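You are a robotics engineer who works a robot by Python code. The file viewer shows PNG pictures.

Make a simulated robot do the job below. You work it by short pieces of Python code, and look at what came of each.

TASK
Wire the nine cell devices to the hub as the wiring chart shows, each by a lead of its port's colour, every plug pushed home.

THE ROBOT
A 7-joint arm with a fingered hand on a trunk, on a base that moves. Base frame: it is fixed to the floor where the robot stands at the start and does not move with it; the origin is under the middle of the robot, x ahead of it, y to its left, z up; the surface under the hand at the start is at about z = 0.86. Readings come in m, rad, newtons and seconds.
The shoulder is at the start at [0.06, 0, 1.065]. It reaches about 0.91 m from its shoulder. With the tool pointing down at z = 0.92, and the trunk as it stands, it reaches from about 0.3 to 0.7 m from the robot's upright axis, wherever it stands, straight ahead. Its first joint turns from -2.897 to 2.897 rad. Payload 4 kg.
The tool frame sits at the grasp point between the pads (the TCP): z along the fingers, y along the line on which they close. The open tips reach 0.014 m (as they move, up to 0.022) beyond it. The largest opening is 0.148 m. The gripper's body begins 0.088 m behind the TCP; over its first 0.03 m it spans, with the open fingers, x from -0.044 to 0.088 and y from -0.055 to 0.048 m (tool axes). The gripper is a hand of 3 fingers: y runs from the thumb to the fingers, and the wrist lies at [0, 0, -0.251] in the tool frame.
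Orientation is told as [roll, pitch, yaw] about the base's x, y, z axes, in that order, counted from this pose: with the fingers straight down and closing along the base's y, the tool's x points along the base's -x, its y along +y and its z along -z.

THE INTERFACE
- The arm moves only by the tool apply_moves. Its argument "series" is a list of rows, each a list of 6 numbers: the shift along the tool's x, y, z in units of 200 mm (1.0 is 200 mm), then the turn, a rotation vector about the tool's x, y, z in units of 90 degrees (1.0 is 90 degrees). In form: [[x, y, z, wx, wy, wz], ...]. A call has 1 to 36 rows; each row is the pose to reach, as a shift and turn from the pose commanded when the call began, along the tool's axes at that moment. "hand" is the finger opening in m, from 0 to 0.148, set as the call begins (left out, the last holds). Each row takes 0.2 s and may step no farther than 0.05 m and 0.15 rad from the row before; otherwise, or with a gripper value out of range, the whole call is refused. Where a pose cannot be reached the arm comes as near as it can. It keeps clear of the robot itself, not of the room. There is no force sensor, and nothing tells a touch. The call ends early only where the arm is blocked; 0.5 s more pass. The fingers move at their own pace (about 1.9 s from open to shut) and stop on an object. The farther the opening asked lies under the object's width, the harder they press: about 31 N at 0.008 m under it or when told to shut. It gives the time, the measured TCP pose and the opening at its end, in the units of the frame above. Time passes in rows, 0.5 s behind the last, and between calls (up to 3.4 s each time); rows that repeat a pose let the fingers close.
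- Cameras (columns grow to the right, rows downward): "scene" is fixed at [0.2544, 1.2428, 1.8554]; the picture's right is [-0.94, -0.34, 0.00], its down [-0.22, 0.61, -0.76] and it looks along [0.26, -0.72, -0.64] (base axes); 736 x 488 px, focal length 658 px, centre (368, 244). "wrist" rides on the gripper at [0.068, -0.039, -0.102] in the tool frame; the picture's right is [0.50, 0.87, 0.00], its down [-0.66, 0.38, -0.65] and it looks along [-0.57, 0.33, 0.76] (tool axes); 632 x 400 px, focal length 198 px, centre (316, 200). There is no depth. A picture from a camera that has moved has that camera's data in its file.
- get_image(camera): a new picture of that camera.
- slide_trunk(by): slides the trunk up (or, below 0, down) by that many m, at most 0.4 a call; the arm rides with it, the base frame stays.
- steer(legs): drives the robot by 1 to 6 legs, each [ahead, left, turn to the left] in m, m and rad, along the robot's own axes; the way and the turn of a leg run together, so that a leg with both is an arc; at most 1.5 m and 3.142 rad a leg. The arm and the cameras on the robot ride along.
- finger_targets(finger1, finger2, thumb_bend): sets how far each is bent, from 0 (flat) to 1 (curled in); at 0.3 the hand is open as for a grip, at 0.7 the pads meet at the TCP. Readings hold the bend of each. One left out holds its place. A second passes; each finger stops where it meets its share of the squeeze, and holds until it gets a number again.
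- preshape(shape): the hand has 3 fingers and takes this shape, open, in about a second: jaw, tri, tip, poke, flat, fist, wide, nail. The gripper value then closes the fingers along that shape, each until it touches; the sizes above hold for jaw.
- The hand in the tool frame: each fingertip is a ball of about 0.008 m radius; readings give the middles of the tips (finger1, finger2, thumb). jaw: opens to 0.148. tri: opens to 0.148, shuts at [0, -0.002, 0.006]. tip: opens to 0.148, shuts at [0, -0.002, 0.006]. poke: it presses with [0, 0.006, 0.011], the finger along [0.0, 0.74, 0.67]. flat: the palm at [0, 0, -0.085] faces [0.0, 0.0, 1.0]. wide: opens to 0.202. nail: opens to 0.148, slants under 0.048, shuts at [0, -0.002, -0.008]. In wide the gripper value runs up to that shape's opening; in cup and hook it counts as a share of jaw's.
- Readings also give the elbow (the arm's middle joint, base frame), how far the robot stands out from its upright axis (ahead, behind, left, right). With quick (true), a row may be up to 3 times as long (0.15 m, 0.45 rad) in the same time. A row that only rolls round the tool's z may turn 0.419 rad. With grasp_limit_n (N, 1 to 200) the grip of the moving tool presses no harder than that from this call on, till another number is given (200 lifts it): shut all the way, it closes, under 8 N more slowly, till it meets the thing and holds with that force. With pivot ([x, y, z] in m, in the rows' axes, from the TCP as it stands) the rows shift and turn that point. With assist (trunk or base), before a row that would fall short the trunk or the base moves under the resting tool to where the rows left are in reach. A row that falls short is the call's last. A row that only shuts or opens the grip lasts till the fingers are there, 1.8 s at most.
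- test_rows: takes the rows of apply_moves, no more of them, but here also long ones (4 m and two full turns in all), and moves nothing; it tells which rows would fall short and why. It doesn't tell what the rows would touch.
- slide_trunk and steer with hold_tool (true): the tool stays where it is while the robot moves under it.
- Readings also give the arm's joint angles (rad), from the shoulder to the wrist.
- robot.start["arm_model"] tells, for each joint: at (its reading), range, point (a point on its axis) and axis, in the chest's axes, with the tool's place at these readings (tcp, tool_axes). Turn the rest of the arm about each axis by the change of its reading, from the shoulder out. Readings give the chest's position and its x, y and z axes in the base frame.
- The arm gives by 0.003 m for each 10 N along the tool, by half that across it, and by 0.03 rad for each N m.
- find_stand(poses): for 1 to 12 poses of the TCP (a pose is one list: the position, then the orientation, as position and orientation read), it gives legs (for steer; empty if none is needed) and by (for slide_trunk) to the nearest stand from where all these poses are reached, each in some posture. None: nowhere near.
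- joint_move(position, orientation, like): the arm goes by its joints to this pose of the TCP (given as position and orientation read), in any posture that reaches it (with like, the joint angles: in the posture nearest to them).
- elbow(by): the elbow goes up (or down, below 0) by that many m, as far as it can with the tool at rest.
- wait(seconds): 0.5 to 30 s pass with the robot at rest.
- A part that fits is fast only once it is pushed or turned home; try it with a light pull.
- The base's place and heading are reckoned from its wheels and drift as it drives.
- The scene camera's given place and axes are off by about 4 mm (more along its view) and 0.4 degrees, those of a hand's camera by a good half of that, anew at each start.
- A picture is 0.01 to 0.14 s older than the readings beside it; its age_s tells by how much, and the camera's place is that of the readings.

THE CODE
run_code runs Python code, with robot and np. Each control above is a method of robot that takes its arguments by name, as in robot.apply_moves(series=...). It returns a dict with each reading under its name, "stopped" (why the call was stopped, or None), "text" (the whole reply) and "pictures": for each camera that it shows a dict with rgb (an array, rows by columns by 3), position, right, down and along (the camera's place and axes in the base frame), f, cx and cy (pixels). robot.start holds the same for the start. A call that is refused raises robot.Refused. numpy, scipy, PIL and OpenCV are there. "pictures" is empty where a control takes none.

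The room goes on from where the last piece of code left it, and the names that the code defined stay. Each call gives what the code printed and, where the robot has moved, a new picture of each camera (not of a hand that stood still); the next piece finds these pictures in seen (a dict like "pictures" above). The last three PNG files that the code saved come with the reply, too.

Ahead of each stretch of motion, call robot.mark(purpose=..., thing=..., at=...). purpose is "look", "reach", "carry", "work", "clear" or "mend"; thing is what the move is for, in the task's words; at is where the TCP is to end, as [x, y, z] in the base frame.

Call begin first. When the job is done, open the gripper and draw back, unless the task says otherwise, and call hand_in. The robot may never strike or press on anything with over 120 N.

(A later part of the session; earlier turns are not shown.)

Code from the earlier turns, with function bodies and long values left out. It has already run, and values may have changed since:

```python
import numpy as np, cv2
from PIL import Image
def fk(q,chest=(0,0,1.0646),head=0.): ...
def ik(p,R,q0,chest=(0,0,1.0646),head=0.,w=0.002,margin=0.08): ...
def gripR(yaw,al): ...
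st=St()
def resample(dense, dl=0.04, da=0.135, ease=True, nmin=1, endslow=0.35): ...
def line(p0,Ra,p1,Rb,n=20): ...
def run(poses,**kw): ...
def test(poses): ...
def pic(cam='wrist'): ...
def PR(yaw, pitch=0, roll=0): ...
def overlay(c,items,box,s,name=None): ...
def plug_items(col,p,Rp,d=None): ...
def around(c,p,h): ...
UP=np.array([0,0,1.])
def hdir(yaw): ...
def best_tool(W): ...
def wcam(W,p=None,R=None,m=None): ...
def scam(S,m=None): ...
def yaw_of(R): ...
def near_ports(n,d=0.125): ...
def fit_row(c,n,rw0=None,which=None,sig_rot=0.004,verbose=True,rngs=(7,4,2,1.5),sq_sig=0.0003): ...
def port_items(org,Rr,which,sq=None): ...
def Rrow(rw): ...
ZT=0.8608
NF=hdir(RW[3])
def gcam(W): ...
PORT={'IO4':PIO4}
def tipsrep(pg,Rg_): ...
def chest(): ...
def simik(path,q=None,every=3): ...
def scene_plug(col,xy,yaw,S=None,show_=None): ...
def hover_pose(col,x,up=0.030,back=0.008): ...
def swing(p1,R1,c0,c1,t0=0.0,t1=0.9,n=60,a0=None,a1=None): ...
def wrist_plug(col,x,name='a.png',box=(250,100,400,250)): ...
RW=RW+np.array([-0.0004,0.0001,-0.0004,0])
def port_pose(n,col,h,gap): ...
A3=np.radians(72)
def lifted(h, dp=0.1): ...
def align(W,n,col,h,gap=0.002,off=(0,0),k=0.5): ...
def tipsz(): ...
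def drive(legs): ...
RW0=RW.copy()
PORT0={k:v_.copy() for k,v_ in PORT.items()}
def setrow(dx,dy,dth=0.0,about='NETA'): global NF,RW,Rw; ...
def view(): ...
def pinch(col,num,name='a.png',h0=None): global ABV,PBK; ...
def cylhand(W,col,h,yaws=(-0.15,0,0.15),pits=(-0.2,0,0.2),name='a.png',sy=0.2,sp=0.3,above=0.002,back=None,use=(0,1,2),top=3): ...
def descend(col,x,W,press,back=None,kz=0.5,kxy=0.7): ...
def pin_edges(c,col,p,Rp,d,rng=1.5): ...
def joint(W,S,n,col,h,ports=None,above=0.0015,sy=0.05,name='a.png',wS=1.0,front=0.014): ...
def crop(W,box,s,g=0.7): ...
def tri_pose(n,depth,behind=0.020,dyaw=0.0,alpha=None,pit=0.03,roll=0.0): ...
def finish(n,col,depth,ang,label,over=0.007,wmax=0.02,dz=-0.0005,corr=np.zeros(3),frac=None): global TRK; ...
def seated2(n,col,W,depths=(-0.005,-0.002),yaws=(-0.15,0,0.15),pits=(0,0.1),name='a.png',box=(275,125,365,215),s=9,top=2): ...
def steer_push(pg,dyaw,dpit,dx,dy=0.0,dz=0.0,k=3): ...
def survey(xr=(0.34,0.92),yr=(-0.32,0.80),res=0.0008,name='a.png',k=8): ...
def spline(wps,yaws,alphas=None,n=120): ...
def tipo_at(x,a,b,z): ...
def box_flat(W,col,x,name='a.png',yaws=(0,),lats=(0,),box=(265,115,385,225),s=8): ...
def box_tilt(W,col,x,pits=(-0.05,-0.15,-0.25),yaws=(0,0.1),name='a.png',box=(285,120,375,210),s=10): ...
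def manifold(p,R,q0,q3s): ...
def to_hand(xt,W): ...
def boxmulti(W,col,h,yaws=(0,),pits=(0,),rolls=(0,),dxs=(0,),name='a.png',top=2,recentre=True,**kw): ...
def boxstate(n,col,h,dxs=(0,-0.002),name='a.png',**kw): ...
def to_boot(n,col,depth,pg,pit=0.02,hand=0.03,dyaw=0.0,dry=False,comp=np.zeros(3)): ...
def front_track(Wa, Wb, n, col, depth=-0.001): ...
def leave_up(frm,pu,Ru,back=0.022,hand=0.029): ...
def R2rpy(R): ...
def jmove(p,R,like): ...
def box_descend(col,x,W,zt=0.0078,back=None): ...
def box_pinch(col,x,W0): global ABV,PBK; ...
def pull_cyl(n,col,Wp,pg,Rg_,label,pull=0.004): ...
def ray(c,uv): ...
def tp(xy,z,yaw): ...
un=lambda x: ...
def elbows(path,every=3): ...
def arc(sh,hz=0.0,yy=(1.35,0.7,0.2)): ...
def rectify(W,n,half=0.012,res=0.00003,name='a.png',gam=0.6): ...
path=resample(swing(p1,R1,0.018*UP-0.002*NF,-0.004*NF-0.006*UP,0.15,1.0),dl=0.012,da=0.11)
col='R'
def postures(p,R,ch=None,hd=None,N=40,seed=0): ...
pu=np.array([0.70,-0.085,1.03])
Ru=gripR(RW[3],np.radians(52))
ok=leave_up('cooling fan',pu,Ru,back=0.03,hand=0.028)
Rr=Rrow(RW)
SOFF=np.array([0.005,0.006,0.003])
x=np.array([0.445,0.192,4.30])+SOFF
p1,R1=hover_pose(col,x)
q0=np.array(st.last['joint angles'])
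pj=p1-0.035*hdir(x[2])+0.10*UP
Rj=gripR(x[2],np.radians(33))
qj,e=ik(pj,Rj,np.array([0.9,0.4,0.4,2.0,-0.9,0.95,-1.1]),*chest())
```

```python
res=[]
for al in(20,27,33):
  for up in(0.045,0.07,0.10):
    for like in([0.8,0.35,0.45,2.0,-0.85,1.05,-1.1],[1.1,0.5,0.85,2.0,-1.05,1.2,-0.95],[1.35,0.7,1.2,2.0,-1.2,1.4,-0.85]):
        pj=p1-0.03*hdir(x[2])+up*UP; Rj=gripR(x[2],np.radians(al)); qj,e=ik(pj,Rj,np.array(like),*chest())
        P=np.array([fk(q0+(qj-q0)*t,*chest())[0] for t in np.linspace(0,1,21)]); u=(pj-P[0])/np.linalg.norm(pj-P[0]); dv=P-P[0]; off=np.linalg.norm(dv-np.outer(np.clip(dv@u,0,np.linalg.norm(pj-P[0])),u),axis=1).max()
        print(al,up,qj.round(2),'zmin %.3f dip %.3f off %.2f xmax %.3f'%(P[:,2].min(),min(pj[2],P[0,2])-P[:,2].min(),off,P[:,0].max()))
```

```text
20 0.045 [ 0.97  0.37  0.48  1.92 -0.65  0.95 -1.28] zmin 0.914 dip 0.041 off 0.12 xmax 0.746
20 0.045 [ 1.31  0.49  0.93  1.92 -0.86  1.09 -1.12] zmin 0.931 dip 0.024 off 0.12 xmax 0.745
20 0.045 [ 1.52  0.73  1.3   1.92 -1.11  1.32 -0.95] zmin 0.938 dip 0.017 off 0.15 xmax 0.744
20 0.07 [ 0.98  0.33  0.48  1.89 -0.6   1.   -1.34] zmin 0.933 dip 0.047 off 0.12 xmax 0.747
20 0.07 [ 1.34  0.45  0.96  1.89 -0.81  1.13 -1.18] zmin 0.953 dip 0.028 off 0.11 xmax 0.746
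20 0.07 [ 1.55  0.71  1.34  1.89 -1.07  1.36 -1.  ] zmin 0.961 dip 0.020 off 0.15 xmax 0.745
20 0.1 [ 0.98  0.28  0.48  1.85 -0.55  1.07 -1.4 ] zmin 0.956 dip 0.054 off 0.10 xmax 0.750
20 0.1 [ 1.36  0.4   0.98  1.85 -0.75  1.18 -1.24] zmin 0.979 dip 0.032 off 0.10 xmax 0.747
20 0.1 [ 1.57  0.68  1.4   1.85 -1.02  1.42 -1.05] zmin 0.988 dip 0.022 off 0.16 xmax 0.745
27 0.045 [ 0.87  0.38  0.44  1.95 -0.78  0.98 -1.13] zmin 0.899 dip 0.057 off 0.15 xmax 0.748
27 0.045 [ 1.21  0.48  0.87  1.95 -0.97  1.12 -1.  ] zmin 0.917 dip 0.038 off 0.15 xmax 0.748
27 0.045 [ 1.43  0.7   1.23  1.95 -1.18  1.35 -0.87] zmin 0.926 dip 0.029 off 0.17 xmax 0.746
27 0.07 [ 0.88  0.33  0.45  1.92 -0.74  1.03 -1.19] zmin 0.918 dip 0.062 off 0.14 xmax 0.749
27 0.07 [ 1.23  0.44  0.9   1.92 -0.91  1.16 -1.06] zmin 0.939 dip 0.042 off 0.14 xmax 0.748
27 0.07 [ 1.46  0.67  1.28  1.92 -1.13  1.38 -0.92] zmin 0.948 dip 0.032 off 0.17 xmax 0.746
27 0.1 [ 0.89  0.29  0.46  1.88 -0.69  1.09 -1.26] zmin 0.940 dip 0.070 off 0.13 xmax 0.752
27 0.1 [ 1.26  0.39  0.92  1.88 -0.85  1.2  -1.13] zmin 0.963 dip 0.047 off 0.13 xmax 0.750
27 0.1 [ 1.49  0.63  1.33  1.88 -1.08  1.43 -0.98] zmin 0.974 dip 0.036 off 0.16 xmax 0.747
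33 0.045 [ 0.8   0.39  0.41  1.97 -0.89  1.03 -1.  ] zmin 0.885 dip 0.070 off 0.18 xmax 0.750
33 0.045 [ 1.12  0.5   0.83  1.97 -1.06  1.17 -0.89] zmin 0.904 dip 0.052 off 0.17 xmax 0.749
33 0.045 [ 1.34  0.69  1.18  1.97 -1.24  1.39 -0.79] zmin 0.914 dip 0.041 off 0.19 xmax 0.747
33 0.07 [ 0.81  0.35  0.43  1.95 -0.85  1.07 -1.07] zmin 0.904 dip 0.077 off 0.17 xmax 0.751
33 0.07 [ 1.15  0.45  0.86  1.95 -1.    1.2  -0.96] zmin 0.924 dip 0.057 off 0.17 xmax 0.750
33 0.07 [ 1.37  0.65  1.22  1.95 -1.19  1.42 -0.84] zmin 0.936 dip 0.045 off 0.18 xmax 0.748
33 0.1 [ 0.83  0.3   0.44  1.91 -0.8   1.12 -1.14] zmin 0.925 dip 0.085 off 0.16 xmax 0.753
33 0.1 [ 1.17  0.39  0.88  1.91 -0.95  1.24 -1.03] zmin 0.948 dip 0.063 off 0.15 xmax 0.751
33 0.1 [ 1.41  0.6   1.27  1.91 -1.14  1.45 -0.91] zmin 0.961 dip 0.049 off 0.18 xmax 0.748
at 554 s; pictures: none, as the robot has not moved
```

```python
col='Y'; n='stop'
S=survey(name=None) if False else pic('scene')
x=scene_plug(col,(0.738,0.552),1.5,S=S,show_='b.png')+SOFF
p1,R1=hover_pose(col,x)
path=resample(swing(p1,R1,np.array([0,0.04,0.0]),0.05*UP-0.03*hdir(x[2]),0.0,0.95))
print(len(path)); test(path); qe=simik(path,every=2); elbows(path,every=4)
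# onward, to the port
pp,Rp=tp(PORT[n][:2]-0.035*NF[:2],0.04,RW[3]); sp,sR=st.p.copy(),st.R.copy(); st.p,st.R=p1,R1
pth=resample(swing(pp,Rp,0.04*UP,-0.03*NF,0.05,0.95)); q2=simik(pth,q=qe,every=3); st.p,st.R=pp,Rp
pth=resample(line(st.p,st.R,PORT[n]-0.03*NF,gripR(RW[3],A3))); q3=simik(pth,q=q2,every=2); st.p,st.R=sp,sR
```

```text
scene plug [0.7385 0.5504 1.4842] 0.177
14
every row is in reach
fingertips at the last pose, as now bent (base frame): [[0.757, 0.521, 0.896], [0.719, 0.524, 0.896], [0.74, 0.548, 0.917]]
0 [ 1.56  1.08  1.57  1.92  1.61 -0.57  0.54] 0.0
2 [ 1.51  1.25  1.66  1.84  1.83 -0.7   0.1 ] 0.0
4 [ 1.41  1.38  1.71  1.72  1.97 -0.87 -0.25] 0.0
6 [ 1.3   1.46  1.74  1.59  2.07 -1.03 -0.54] 0.0
8 [ 1.16  1.51  1.75  1.43  2.13 -1.2  -0.8 ] 0.0
10 [ 1.    1.54  1.75  1.24  2.16 -1.36 -1.04] 0.0
12 [ 0.85  1.57  1.73  1.08  2.16 -1.48 -1.24] 0.0
13 [ 0.84  1.58  1.72  1.08  2.15 -1.47 -1.25] 0.0
0 elbow [0.2  0.26 1.22] wrist [0.51 0.33 1.19] 0.0
4 elbow [0.24 0.24 1.13] wrist [0.56 0.31 1.17] 0.0
8 elbow [0.32 0.26 1.09] wrist [0.64 0.31 1.15] 0.0
12 elbow [0.4  0.33 1.07] wrist [0.72 0.36 1.11] 0.0
13 elbow [0.41 0.33 1.06] wrist [0.73 0.37 1.1 ] 0.0
0 [ 0.87  1.57  1.72  1.13  2.15 -1.43 -1.18] 0.0
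3 [ 0.99  1.51  1.66  1.44  2.03 -1.09 -0.66] 0.0
6 [ 1.01  1.37  1.52  1.64  1.77 -0.81 -0.01] 0.0
9 [ 0.88  1.25  1.4   1.71  1.4  -0.8   0.77] 0.0
12 [ 0.73  1.24  1.35  1.61  1.27 -0.94  1.12] 0.0
0 [ 0.75  1.25  1.34  1.68  1.14 -0.92  1.22] 0.0
2 [ 0.82  1.37  1.34  1.84  0.64 -0.95  1.52] 0.0
4 [ 0.86  1.5   1.31  1.91  0.24 -1.03  1.67] 0.0
5 [ 0.86  1.53  1.3   1.92  0.16 -1.04  1.7 ] 0.0
at 554 s; pictures: scene, wrist, b.png
```

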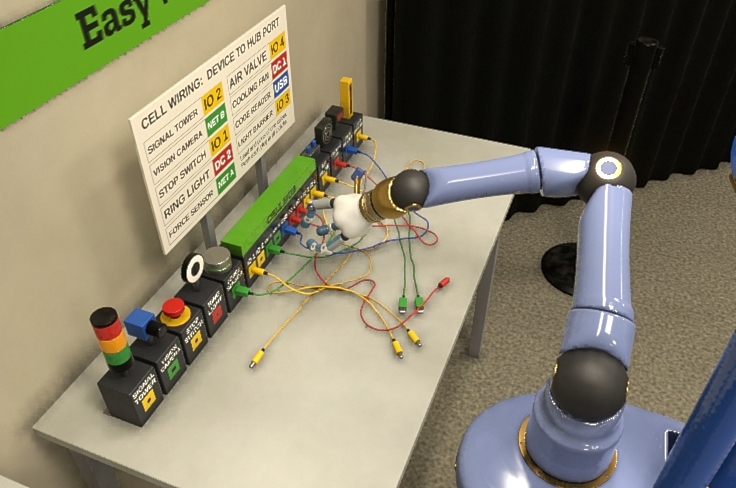

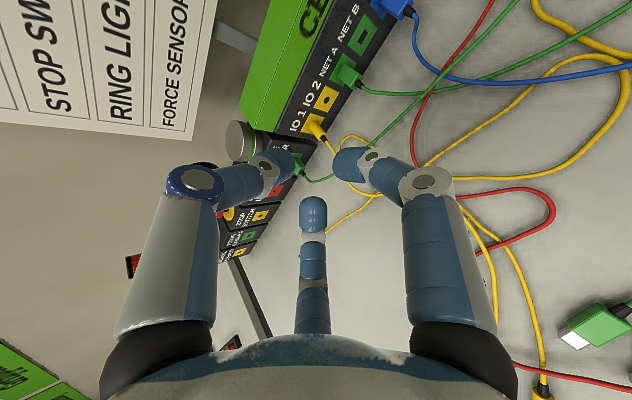

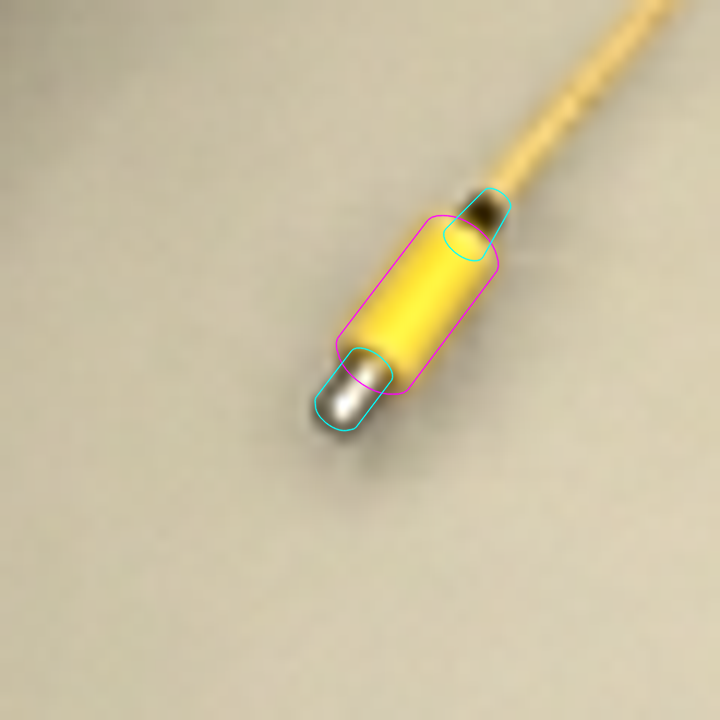

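```python
robot.mark(purpose='reach',thing='free yellow plug of the IO 1 lead',at=p1.tolist())
run(path); st.last=robot.finger_targets(thumb_bend=1.0)
x,W=wrist_plug(col,x)
```

```text
t 557.6 rows 14 err mm [-2.5  0.6 -1.5] rad [-0.005  0.002  0.002] q [0.853, 1.562, 1.681, 1.098, 2.185, -1.449, -1.253] 
vs cmd: cam [-3.4  0.  -0.7] [-0.005   0.0022 -0.0019] read [-2.2  0.8 -1.1] [-0.005   0.0014 -0.    ] fk [-2.8  0.  -2.2] [-0.0067  0.0024  0.    ]
wrist plug [0.7424 0.558  1.5084] 0.12 edges [0.7426 0.5573 1.4947] 56 0.33
at 560 s; pictures: scene, wrist, a.png
```

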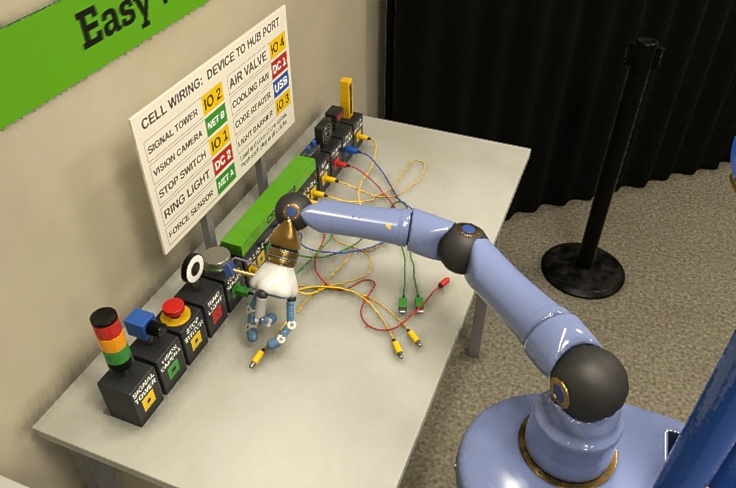

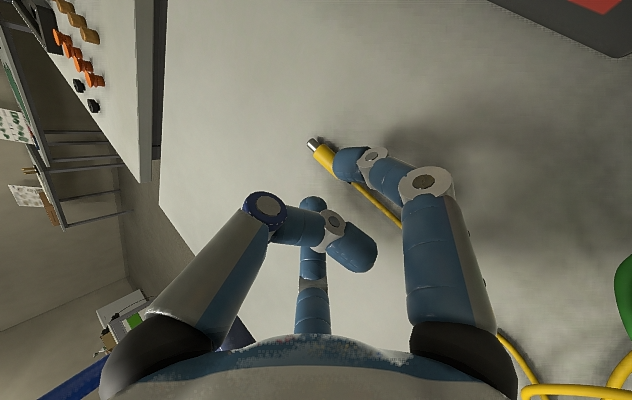

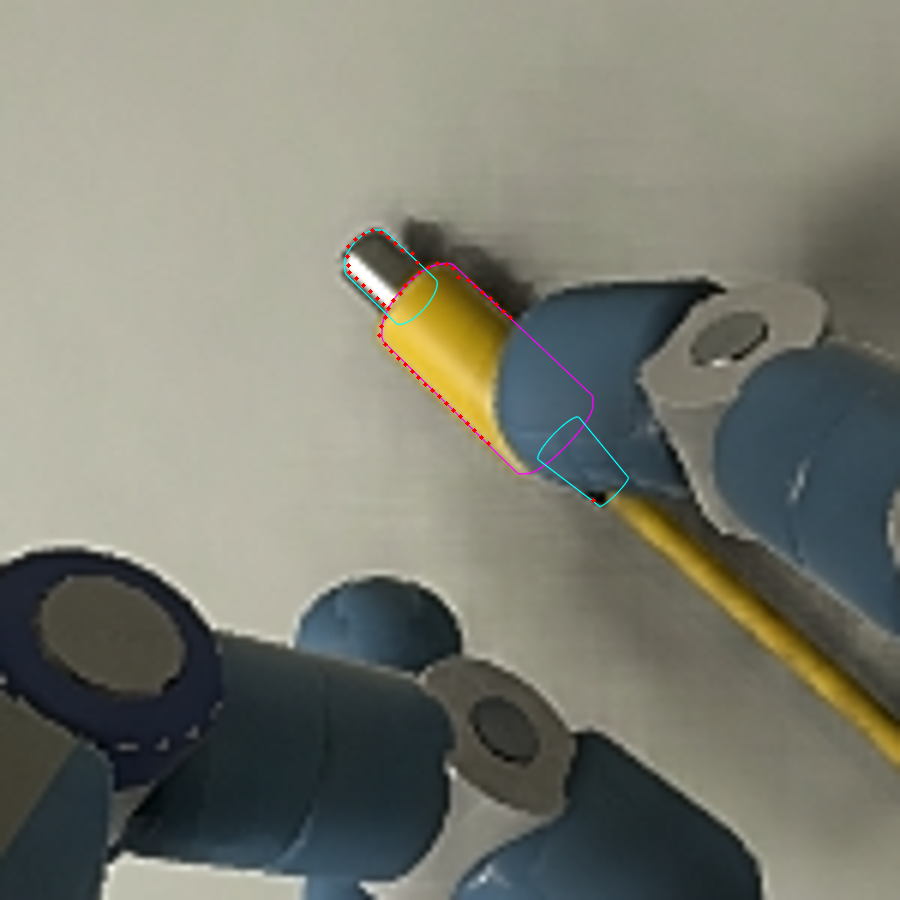

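```python
robot.mark(purpose='reach',thing='free yellow plug of the IO 1 lead',at=[float(x[0]),float(x[1]),ZT+0.018])
hz=descend(col,x,W,0.003)
if hz<0.0198:
    h=pinch(col,0.9); W=view(); h,E=cylhand(W,col,h,above=0.001,top=2)
```

```text
t 561.1 rows 5 err mm [-3.8 -3.1  0.7] rad [-0.003 -0.001 -0.   ] q [0.84, 1.609, 1.653, 1.096, 2.161, -1.41, -1.286] 
tips [[-3.0, -18.8, -7.8], [-1.1, 18.8, -7.6]] above table [8.2 8.5] [0.64, 0.64, 1.0]
cmd z 15.4 hand z 16.1 side 1.9
tips [[0.1, -12.6, -5.0], [0.5, 11.9, -5.4]] above table [8.1 7.7] [0.69, 0.69, 1.0]
vs cmd: cam [-3.5 -0.3 -3. ] [-0.0043 -0.0005 -0.0007] read [-3.  -0.5 -2.3] [-0.005   0.0014 -0.0003] fk [-4.6 -0.4 -2.9] [-0.0049  0.0017  0.    ]
in hand mm [23.25 -0.57 -6.82] ypr [-0.009 -0.05   0.   ] sd [0.39 0.42 0.69] [0.013 0.022 0.001] n 82 rms 0.31
pinch behind front 22.9 tips above axis 0.5
in hand 58.4 81 [23.2 -0.7 -6.6] [-0.021 -0.036] sd [0.4 0.4 0.7] [0.015 0.024] pinch [-22.9  -0.1   0.6]
in hand 57.6 80 [23.2 -0.7 -6.6] [-0.02  -0.036] sd [0.4 0.4 0.7] [0.015 0.023] pinch [-22.9  -0.1   0.6]
at 562 s; pictures: scene, wrist, a.png
```

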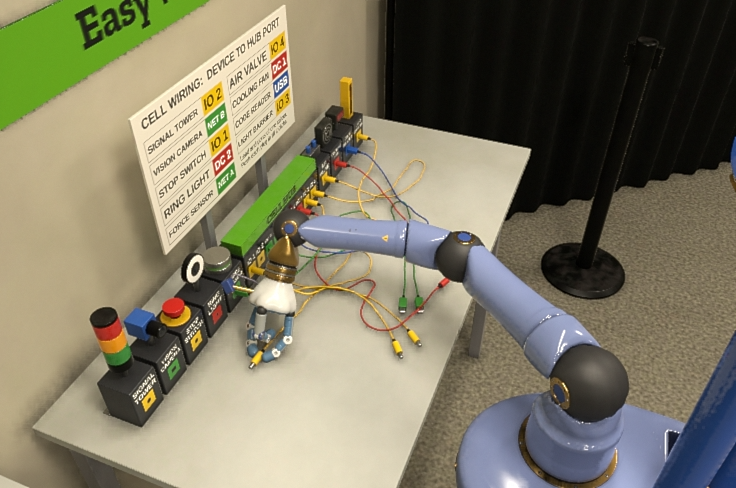

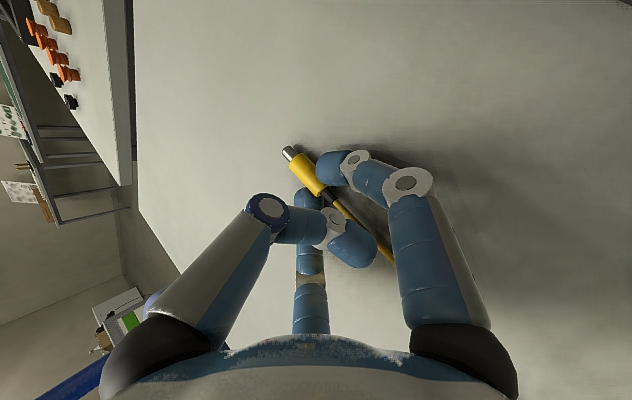

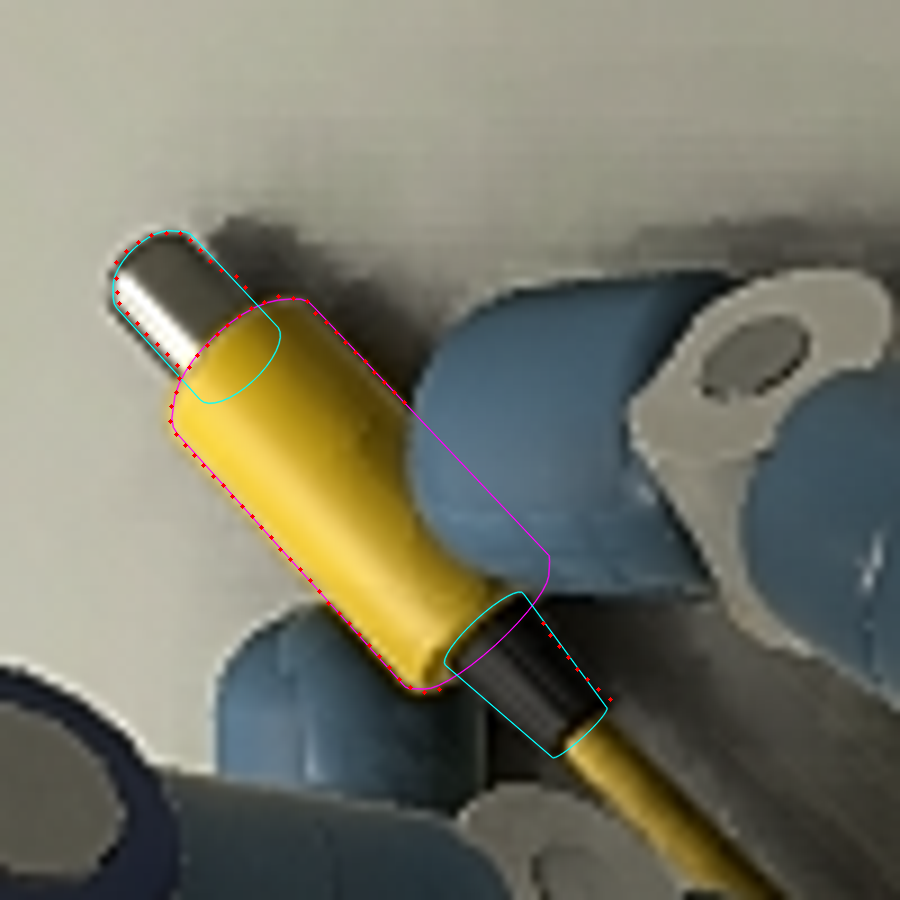

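```python
hl=lifted(h,0.06); p1,R1=port_pose(n,col,hl,0.012); y1=yaw_of(R1); y0=yaw_of(st.R); print(p1.round(4),y1)
wps=[st.p+0.012*hdir(y0)+0.022*UP,np.array([0.745,0.60,ZT+0.06]),np.array([0.765,0.635,ZT+0.068]),np.array([0.79,0.595,ZT+0.057]),p1]
path=resample(spline(wps,[y0,1.25,0.7,0.12,y1],[None,None,None,R1,R1]),endslow=0.25)
print(len(path)); r=test(path)
if 'every row is in reach' in r['text']:
    robot.mark(purpose='carry',thing='yellow plug of the IO 1 lead to the stop switch',at=p1.tolist())
    run(path); tipsz()
    W=view(); h,E=cylhand(W,col,hl,above=0.001); S=pic('scene'); h,d,a=joint(W,S,n,col,h,wS=0,above=0.001,sy=0.1)
```

```text
[0.8086 0.5694 0.9072] -0.012659644351177043
14
every row is in reach
fingertips at the last pose, as now bent (base frame): [[0.806, 0.557, 0.899], [0.806, 0.581, 0.899], [0.761, 0.57, 0.918]]
t 565.3 rows 14 err mm [-1.1  0.7 -3.9] rad [-0.001 -0.     0.006] q [0.703, 1.103, 1.197, 1.637, 1.442, -0.812, 1.096] 
tips [[0.4, -10.3, -5.8], [-1.1, 12.4, -8.0]] above table [36.7 34.5] [0.69, 0.67, 1.0]
in hand 52.7 80 [22.5  1.8 -8.6] [0.034 0.023] sd [0.3 0.5 0.7] [0.02  0.032] pinch [-22.8  -0.    2.2]
in hand 52.6 80 [22.5  1.9 -8.6] [0.034 0.023] sd [0.3 0.5 0.7] [0.02  0.032] pinch [-22.8  -0.    2.2]
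in hand 52.6 80 [22.5  1.9 -8.6] [0.034 0.023] sd [0.3 0.5 0.7] [0.02  0.032] pinch [-22.8  -0.    2.2]
joint [22.4  1.6 -8.2] [ 0.03   0.027 -0.    -0.163] sd [0.3 0.4 0.7] [0.015 0.024 0.001 0.107] pinch [-22.7   0.1   1.9] scene shift px [-0.23 -0.5   0.37] n 90 145
tip vs hole mm (in,left,up) [-14.39   3.08  -5.77] body front [-25.37   2.45  -5.81] yaw,pitch,roll [ 0.057  0.004 -0.001]
at 565 s; pictures: scene, wrist, a.png, b.png
```

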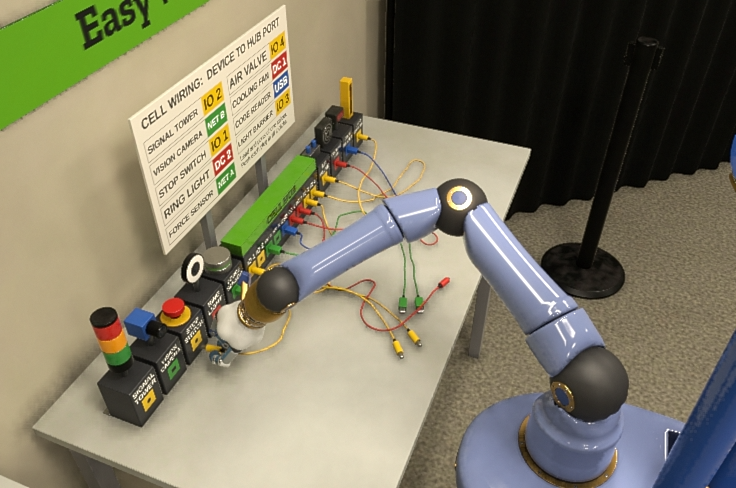

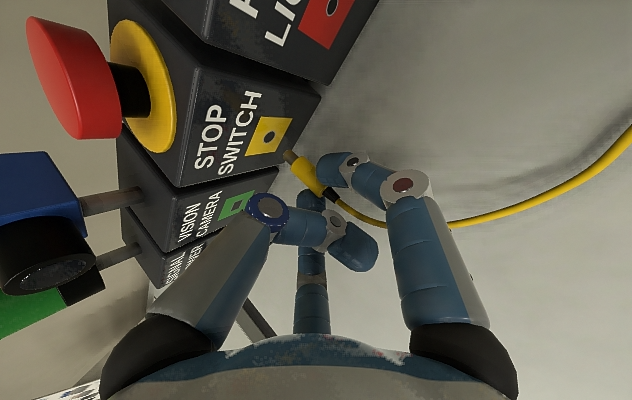

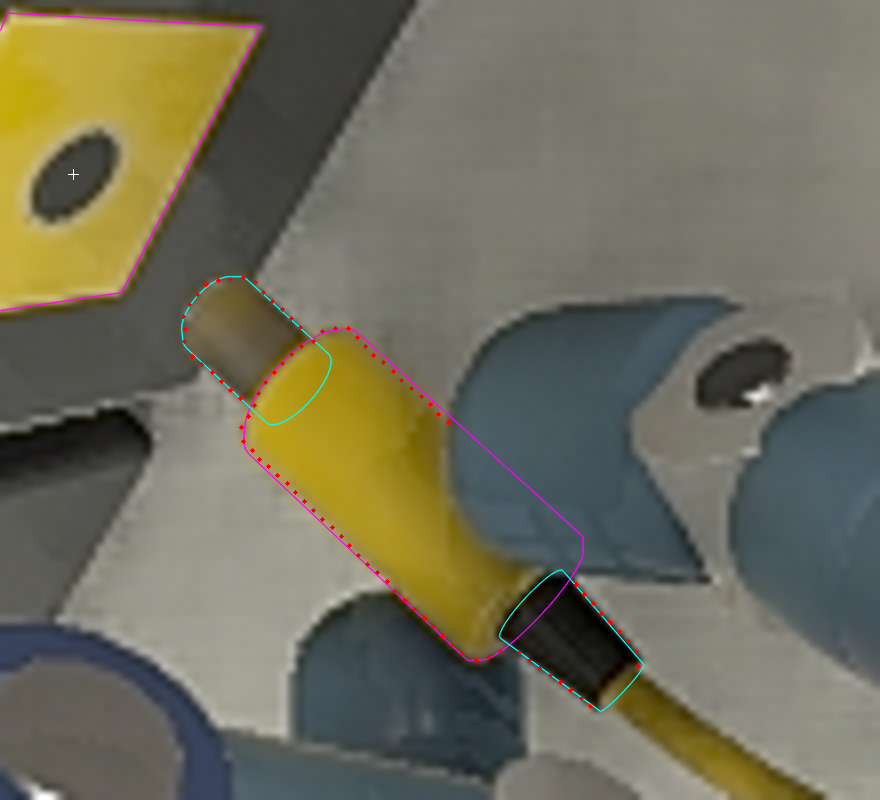

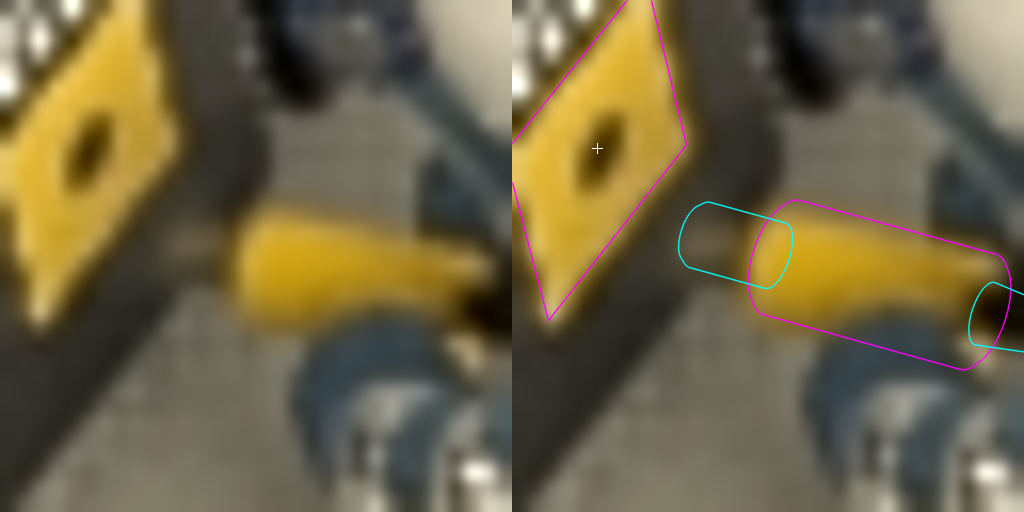

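```python
align(W,n,col,h,gap=0.002); tipsz()
W=view(); S=pic('scene'); S['rgb']=np.mean([pic('scene')['rgb'] for _ in range(4)],0).round().astype(np.uint8)
h1,d1,a1=joint(W,S,n,col,h,wS=1,above=0.002,sy=0.1); h,d,a=joint(W,S,n,col,h,wS=0,above=0.002,sy=0.1)
```

```text
t 566.2 rows 3 err mm [-1.5 -0.8 -3.1] rad [-0.003  0.005  0.004] q [0.658, 1.107, 1.187, 1.569, 1.47, -0.855, 1.108] 
tips [[0.4, -10.3, -5.8], [-1.1, 12.4, -8.0]] above table [41.4 39.1] [0.69, 0.67, 1.0]
joint [22.4  1.9 -8.4] [ 0.08  -0.045 -0.    -0.221] sd [0.2 0.2 0.3] [0.012 0.02  0.001 0.097] pinch [-22.8   1.    0.5] scene shift px [-0.28 -0.7   0.42] n 87 131
tip vs hole mm (in,left,up) [-2.69  0.37 -2.67] body front [-13.64  -0.15  -1.82] yaw,pitch,roll [ 0.048 -0.077 -0.002]
joint [22.3  1.7 -8.1] [ 0.029  0.04  -0.    -0.125] sd [0.3 0.4 0.7] [0.015 0.026 0.001 0.106] pinch [-22.6   0.    2.1] scene shift px [-0.28 -0.7   0.42] n 89 131
tip vs hole mm (in,left,up) [-2.7  -0.39 -1.42] body front [-13.7   -0.36  -1.52] yaw,pitch,roll [-0.003  0.009 -0.004]
at 566 s; pictures: scene, wrist, a.png, b.png
```

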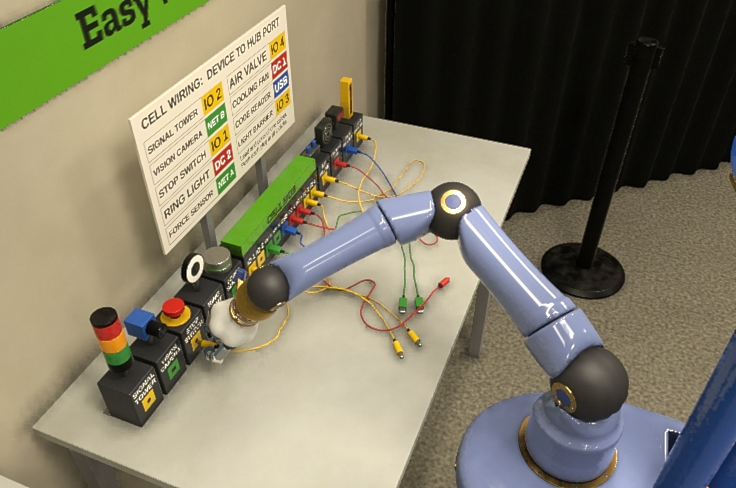

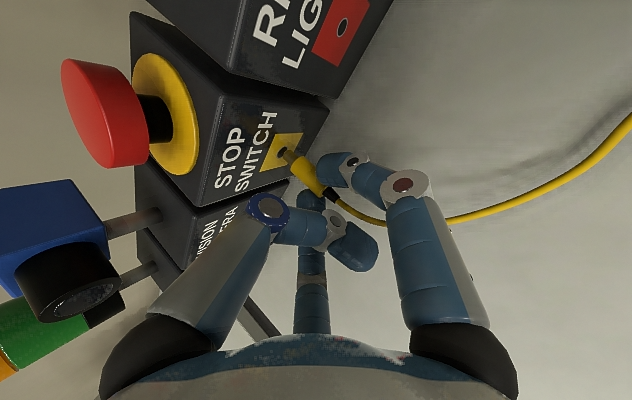

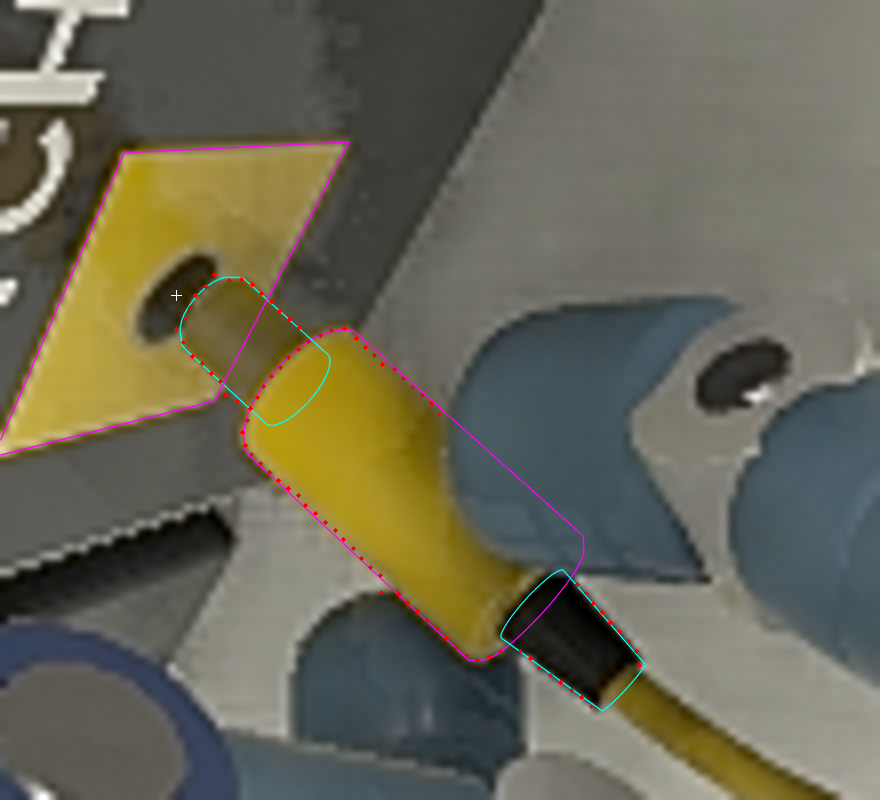

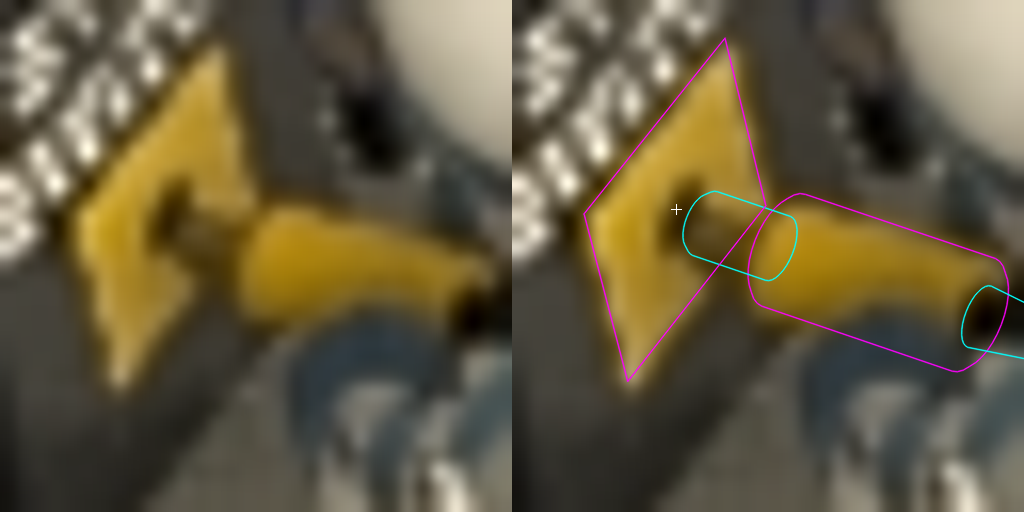

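```python
robot.mark(purpose='work',thing='push the yellow plug into the stop switch port',at=(st.p+0.0065*NF).tolist())
d=0.65*d+0.35*d1; p0=st.p.copy()
run([(p0+Rr@np.array([v,-d[1],-d[2]]),st.R) for v in(0.0005,0.002,0.004,0.006)]); tipsz()
W=view(); xs,pg,Rg_=seated2(n,col,W,depths=(-0.010,-0.007),yaws=(-0.1,0,0.1),pits=(-0.05,0.05),top=3); tipsrep(pg,Rg_)
print('hand',(-Rg_.T@pg*1e3).round(1),'cmd',(Rr.T@(st.p-PORT[n])*1e3).round(1))
```

```text
t 567.3 rows 4 err mm [-4.3 -1.8 -3.1] rad [-0.003  0.005  0.005] q [0.651, 1.11, 1.187, 1.55, 1.48, -0.857, 1.089] 
tips [[0.4, -10.3, -5.8], [-1.1, 12.4, -8.0]] above table [43.3 41. ] [0.69, 0.67, 1.0]
stop front -11.5 yaw,pitch [0.001 0.018] sd 0.4 [0.022 0.037] n 68 score 52.5
stop front -11.4 yaw,pitch [-0.    0.02] sd 0.4 [0.021 0.036] n 68 score 52.4
stop front -11.5 yaw,pitch [0.002 0.016] sd 0.4 [0.022 0.037] n 68 score 51.8
tips vs port [[-32.7, -12.2, 3.5], [-33.6, 10.5, 1.2], [-78.6, -0.2, 25.3]] [0.69, 0.67, 1.0] 0.0371
hand [-32.6  -1.9   9.3] cmd [-28.3  -0.6  11.6]
at 567 s; pictures: scene, wrist, a.png
```

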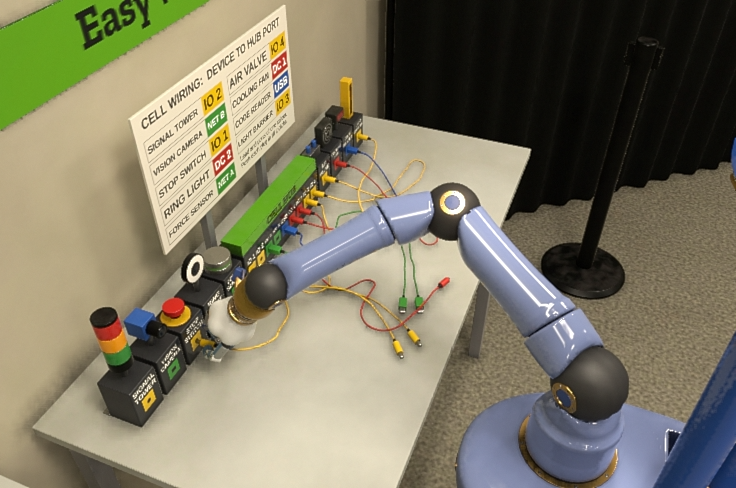

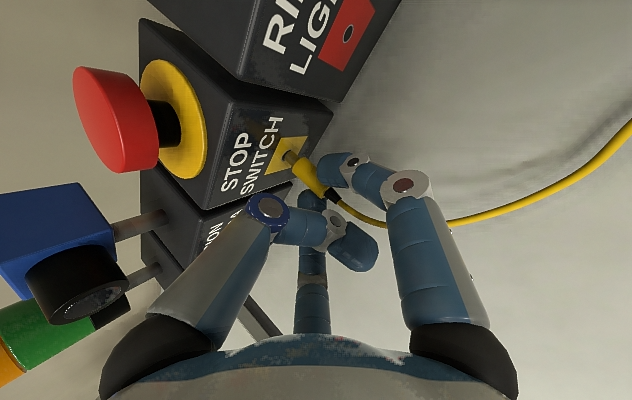

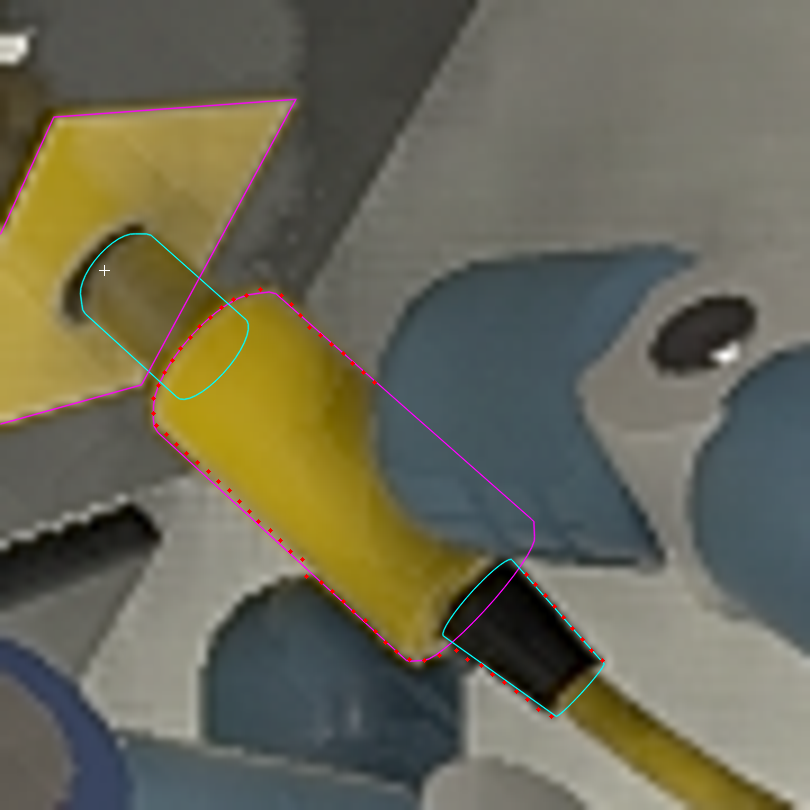

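```python
W=view(); S=pic('scene'); S['rgb']=np.mean([pic('scene')['rgb'] for _ in range(4)],0).round().astype(np.uint8)
h1,d1,a1=joint(W,S,n,col,h,wS=1,above=0.002,sy=0.1); h2,d,a=joint(W,S,n,col,h,wS=0,above=0.002,sy=0.1)
```

```text
joint [21.1  1.5 -8.3] [ 0.048  0.001 -0.    -0.205] sd [0.2 0.2 0.3] [0.015 0.025 0.001 0.098] pinch [-21.5   0.6   1.5] scene shift px [-0.31 -0.71  0.37] n 87 111
tip vs hole mm (in,left,up) [-0.75 -0.94 -0.08] body front [-11.75  -1.13   0.25] yaw,pitch,roll [ 0.017 -0.03  -0.003]
joint [21.   1.  -7.5] [-0.003  0.089 -0.    -0.16 ] sd [0.3 0.4 0.7] [0.016 0.027 0.001 0.104] pinch [-21.2   0.    2.5] scene shift px [-0.31 -0.71  0.37] n 90 111
tip vs hole mm (in,left,up) [-0.88 -1.97  1.72] body front [-11.85  -1.6    1.09] yaw,pitch,roll [-0.034  0.057 -0.005]
at 567 s; pictures: a.png, b.png
```

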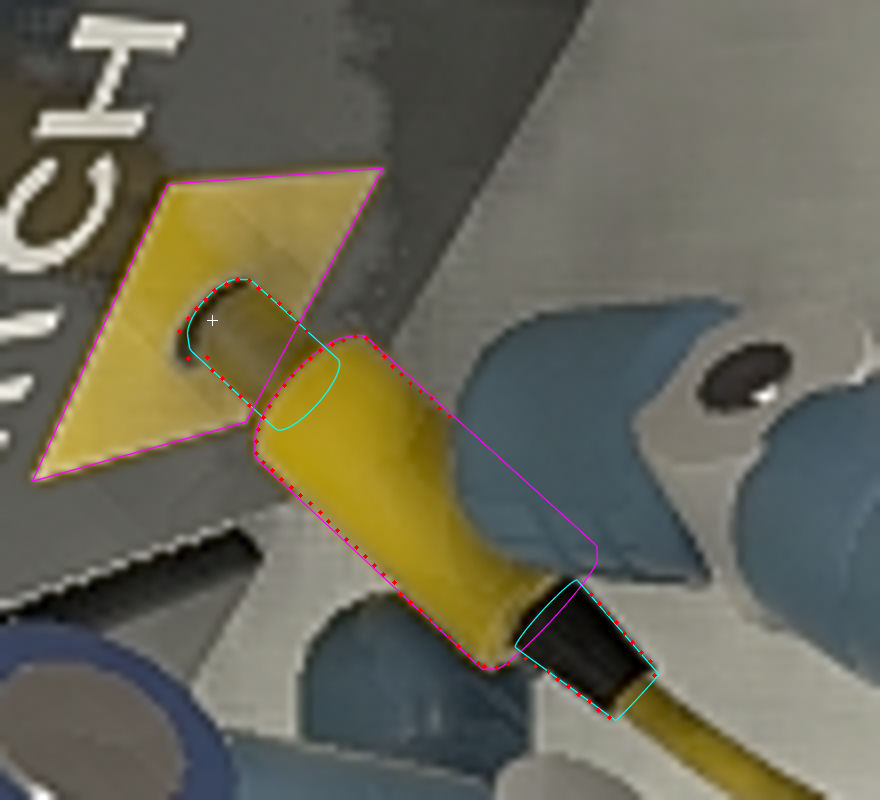

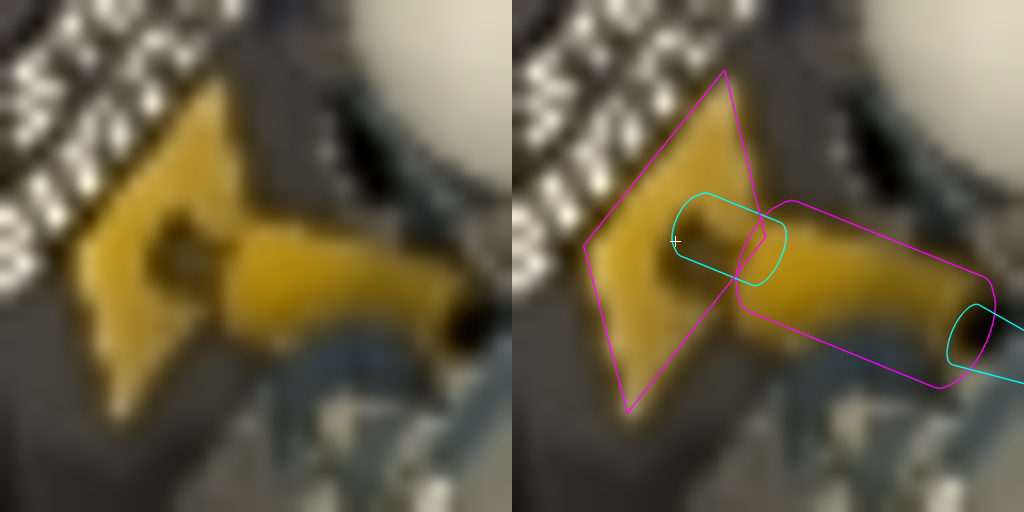

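```python
S=pic('scene'); S['rgb']=np.mean([pic('scene')['rgb'] for _ in range(16)],0).round().astype(np.uint8); cs=scam(S); Rq=Rrow(RW0)
cs2=dict(cs); cs2['cx']+=-0.1; cs2['cy']+=-0.4; cs2['rgb']=(255*(cs['rgb']/255.)**0.8).astype(np.uint8)
bx=around(cs,PORT0[n]-0.014*Rq[:,0],17); ims=[overlay(cs2,[],bx,18)]
for v in(-1,0,1,2,3):
    off=np.array([-0.0115,(-0.83*0.85+0.5*v)*1e-3,(-0.83*0.5-0.85*v)*1e-3]); pin=np.array([-0.0331,-0.0006,0.0003]); ax=(off-pin)/np.linalg.norm(off-pin)
    ims.append(overlay(cs2,plug_items(col,PORT0[n]+Rq@off,Rq@PR(np.arctan2(ax[1],ax[0]),np.arcsin(ax[2])))+port_items(RW0[:3],Rq,[n]),bx,18))
Image.fromarray(np.vstack([np.hstack(ims[:3]),np.hstack(ims[3:])])).save('b.png')
c=gcam(W); Image.fromarray((255*(c['rgb']/255.)**0.8).astype(np.uint8)).crop((270,135,315,180)).resize((900,900),Image.BICUBIC).save('a.png')
```

```text
at 567 s; pictures: b.png, a.png
```

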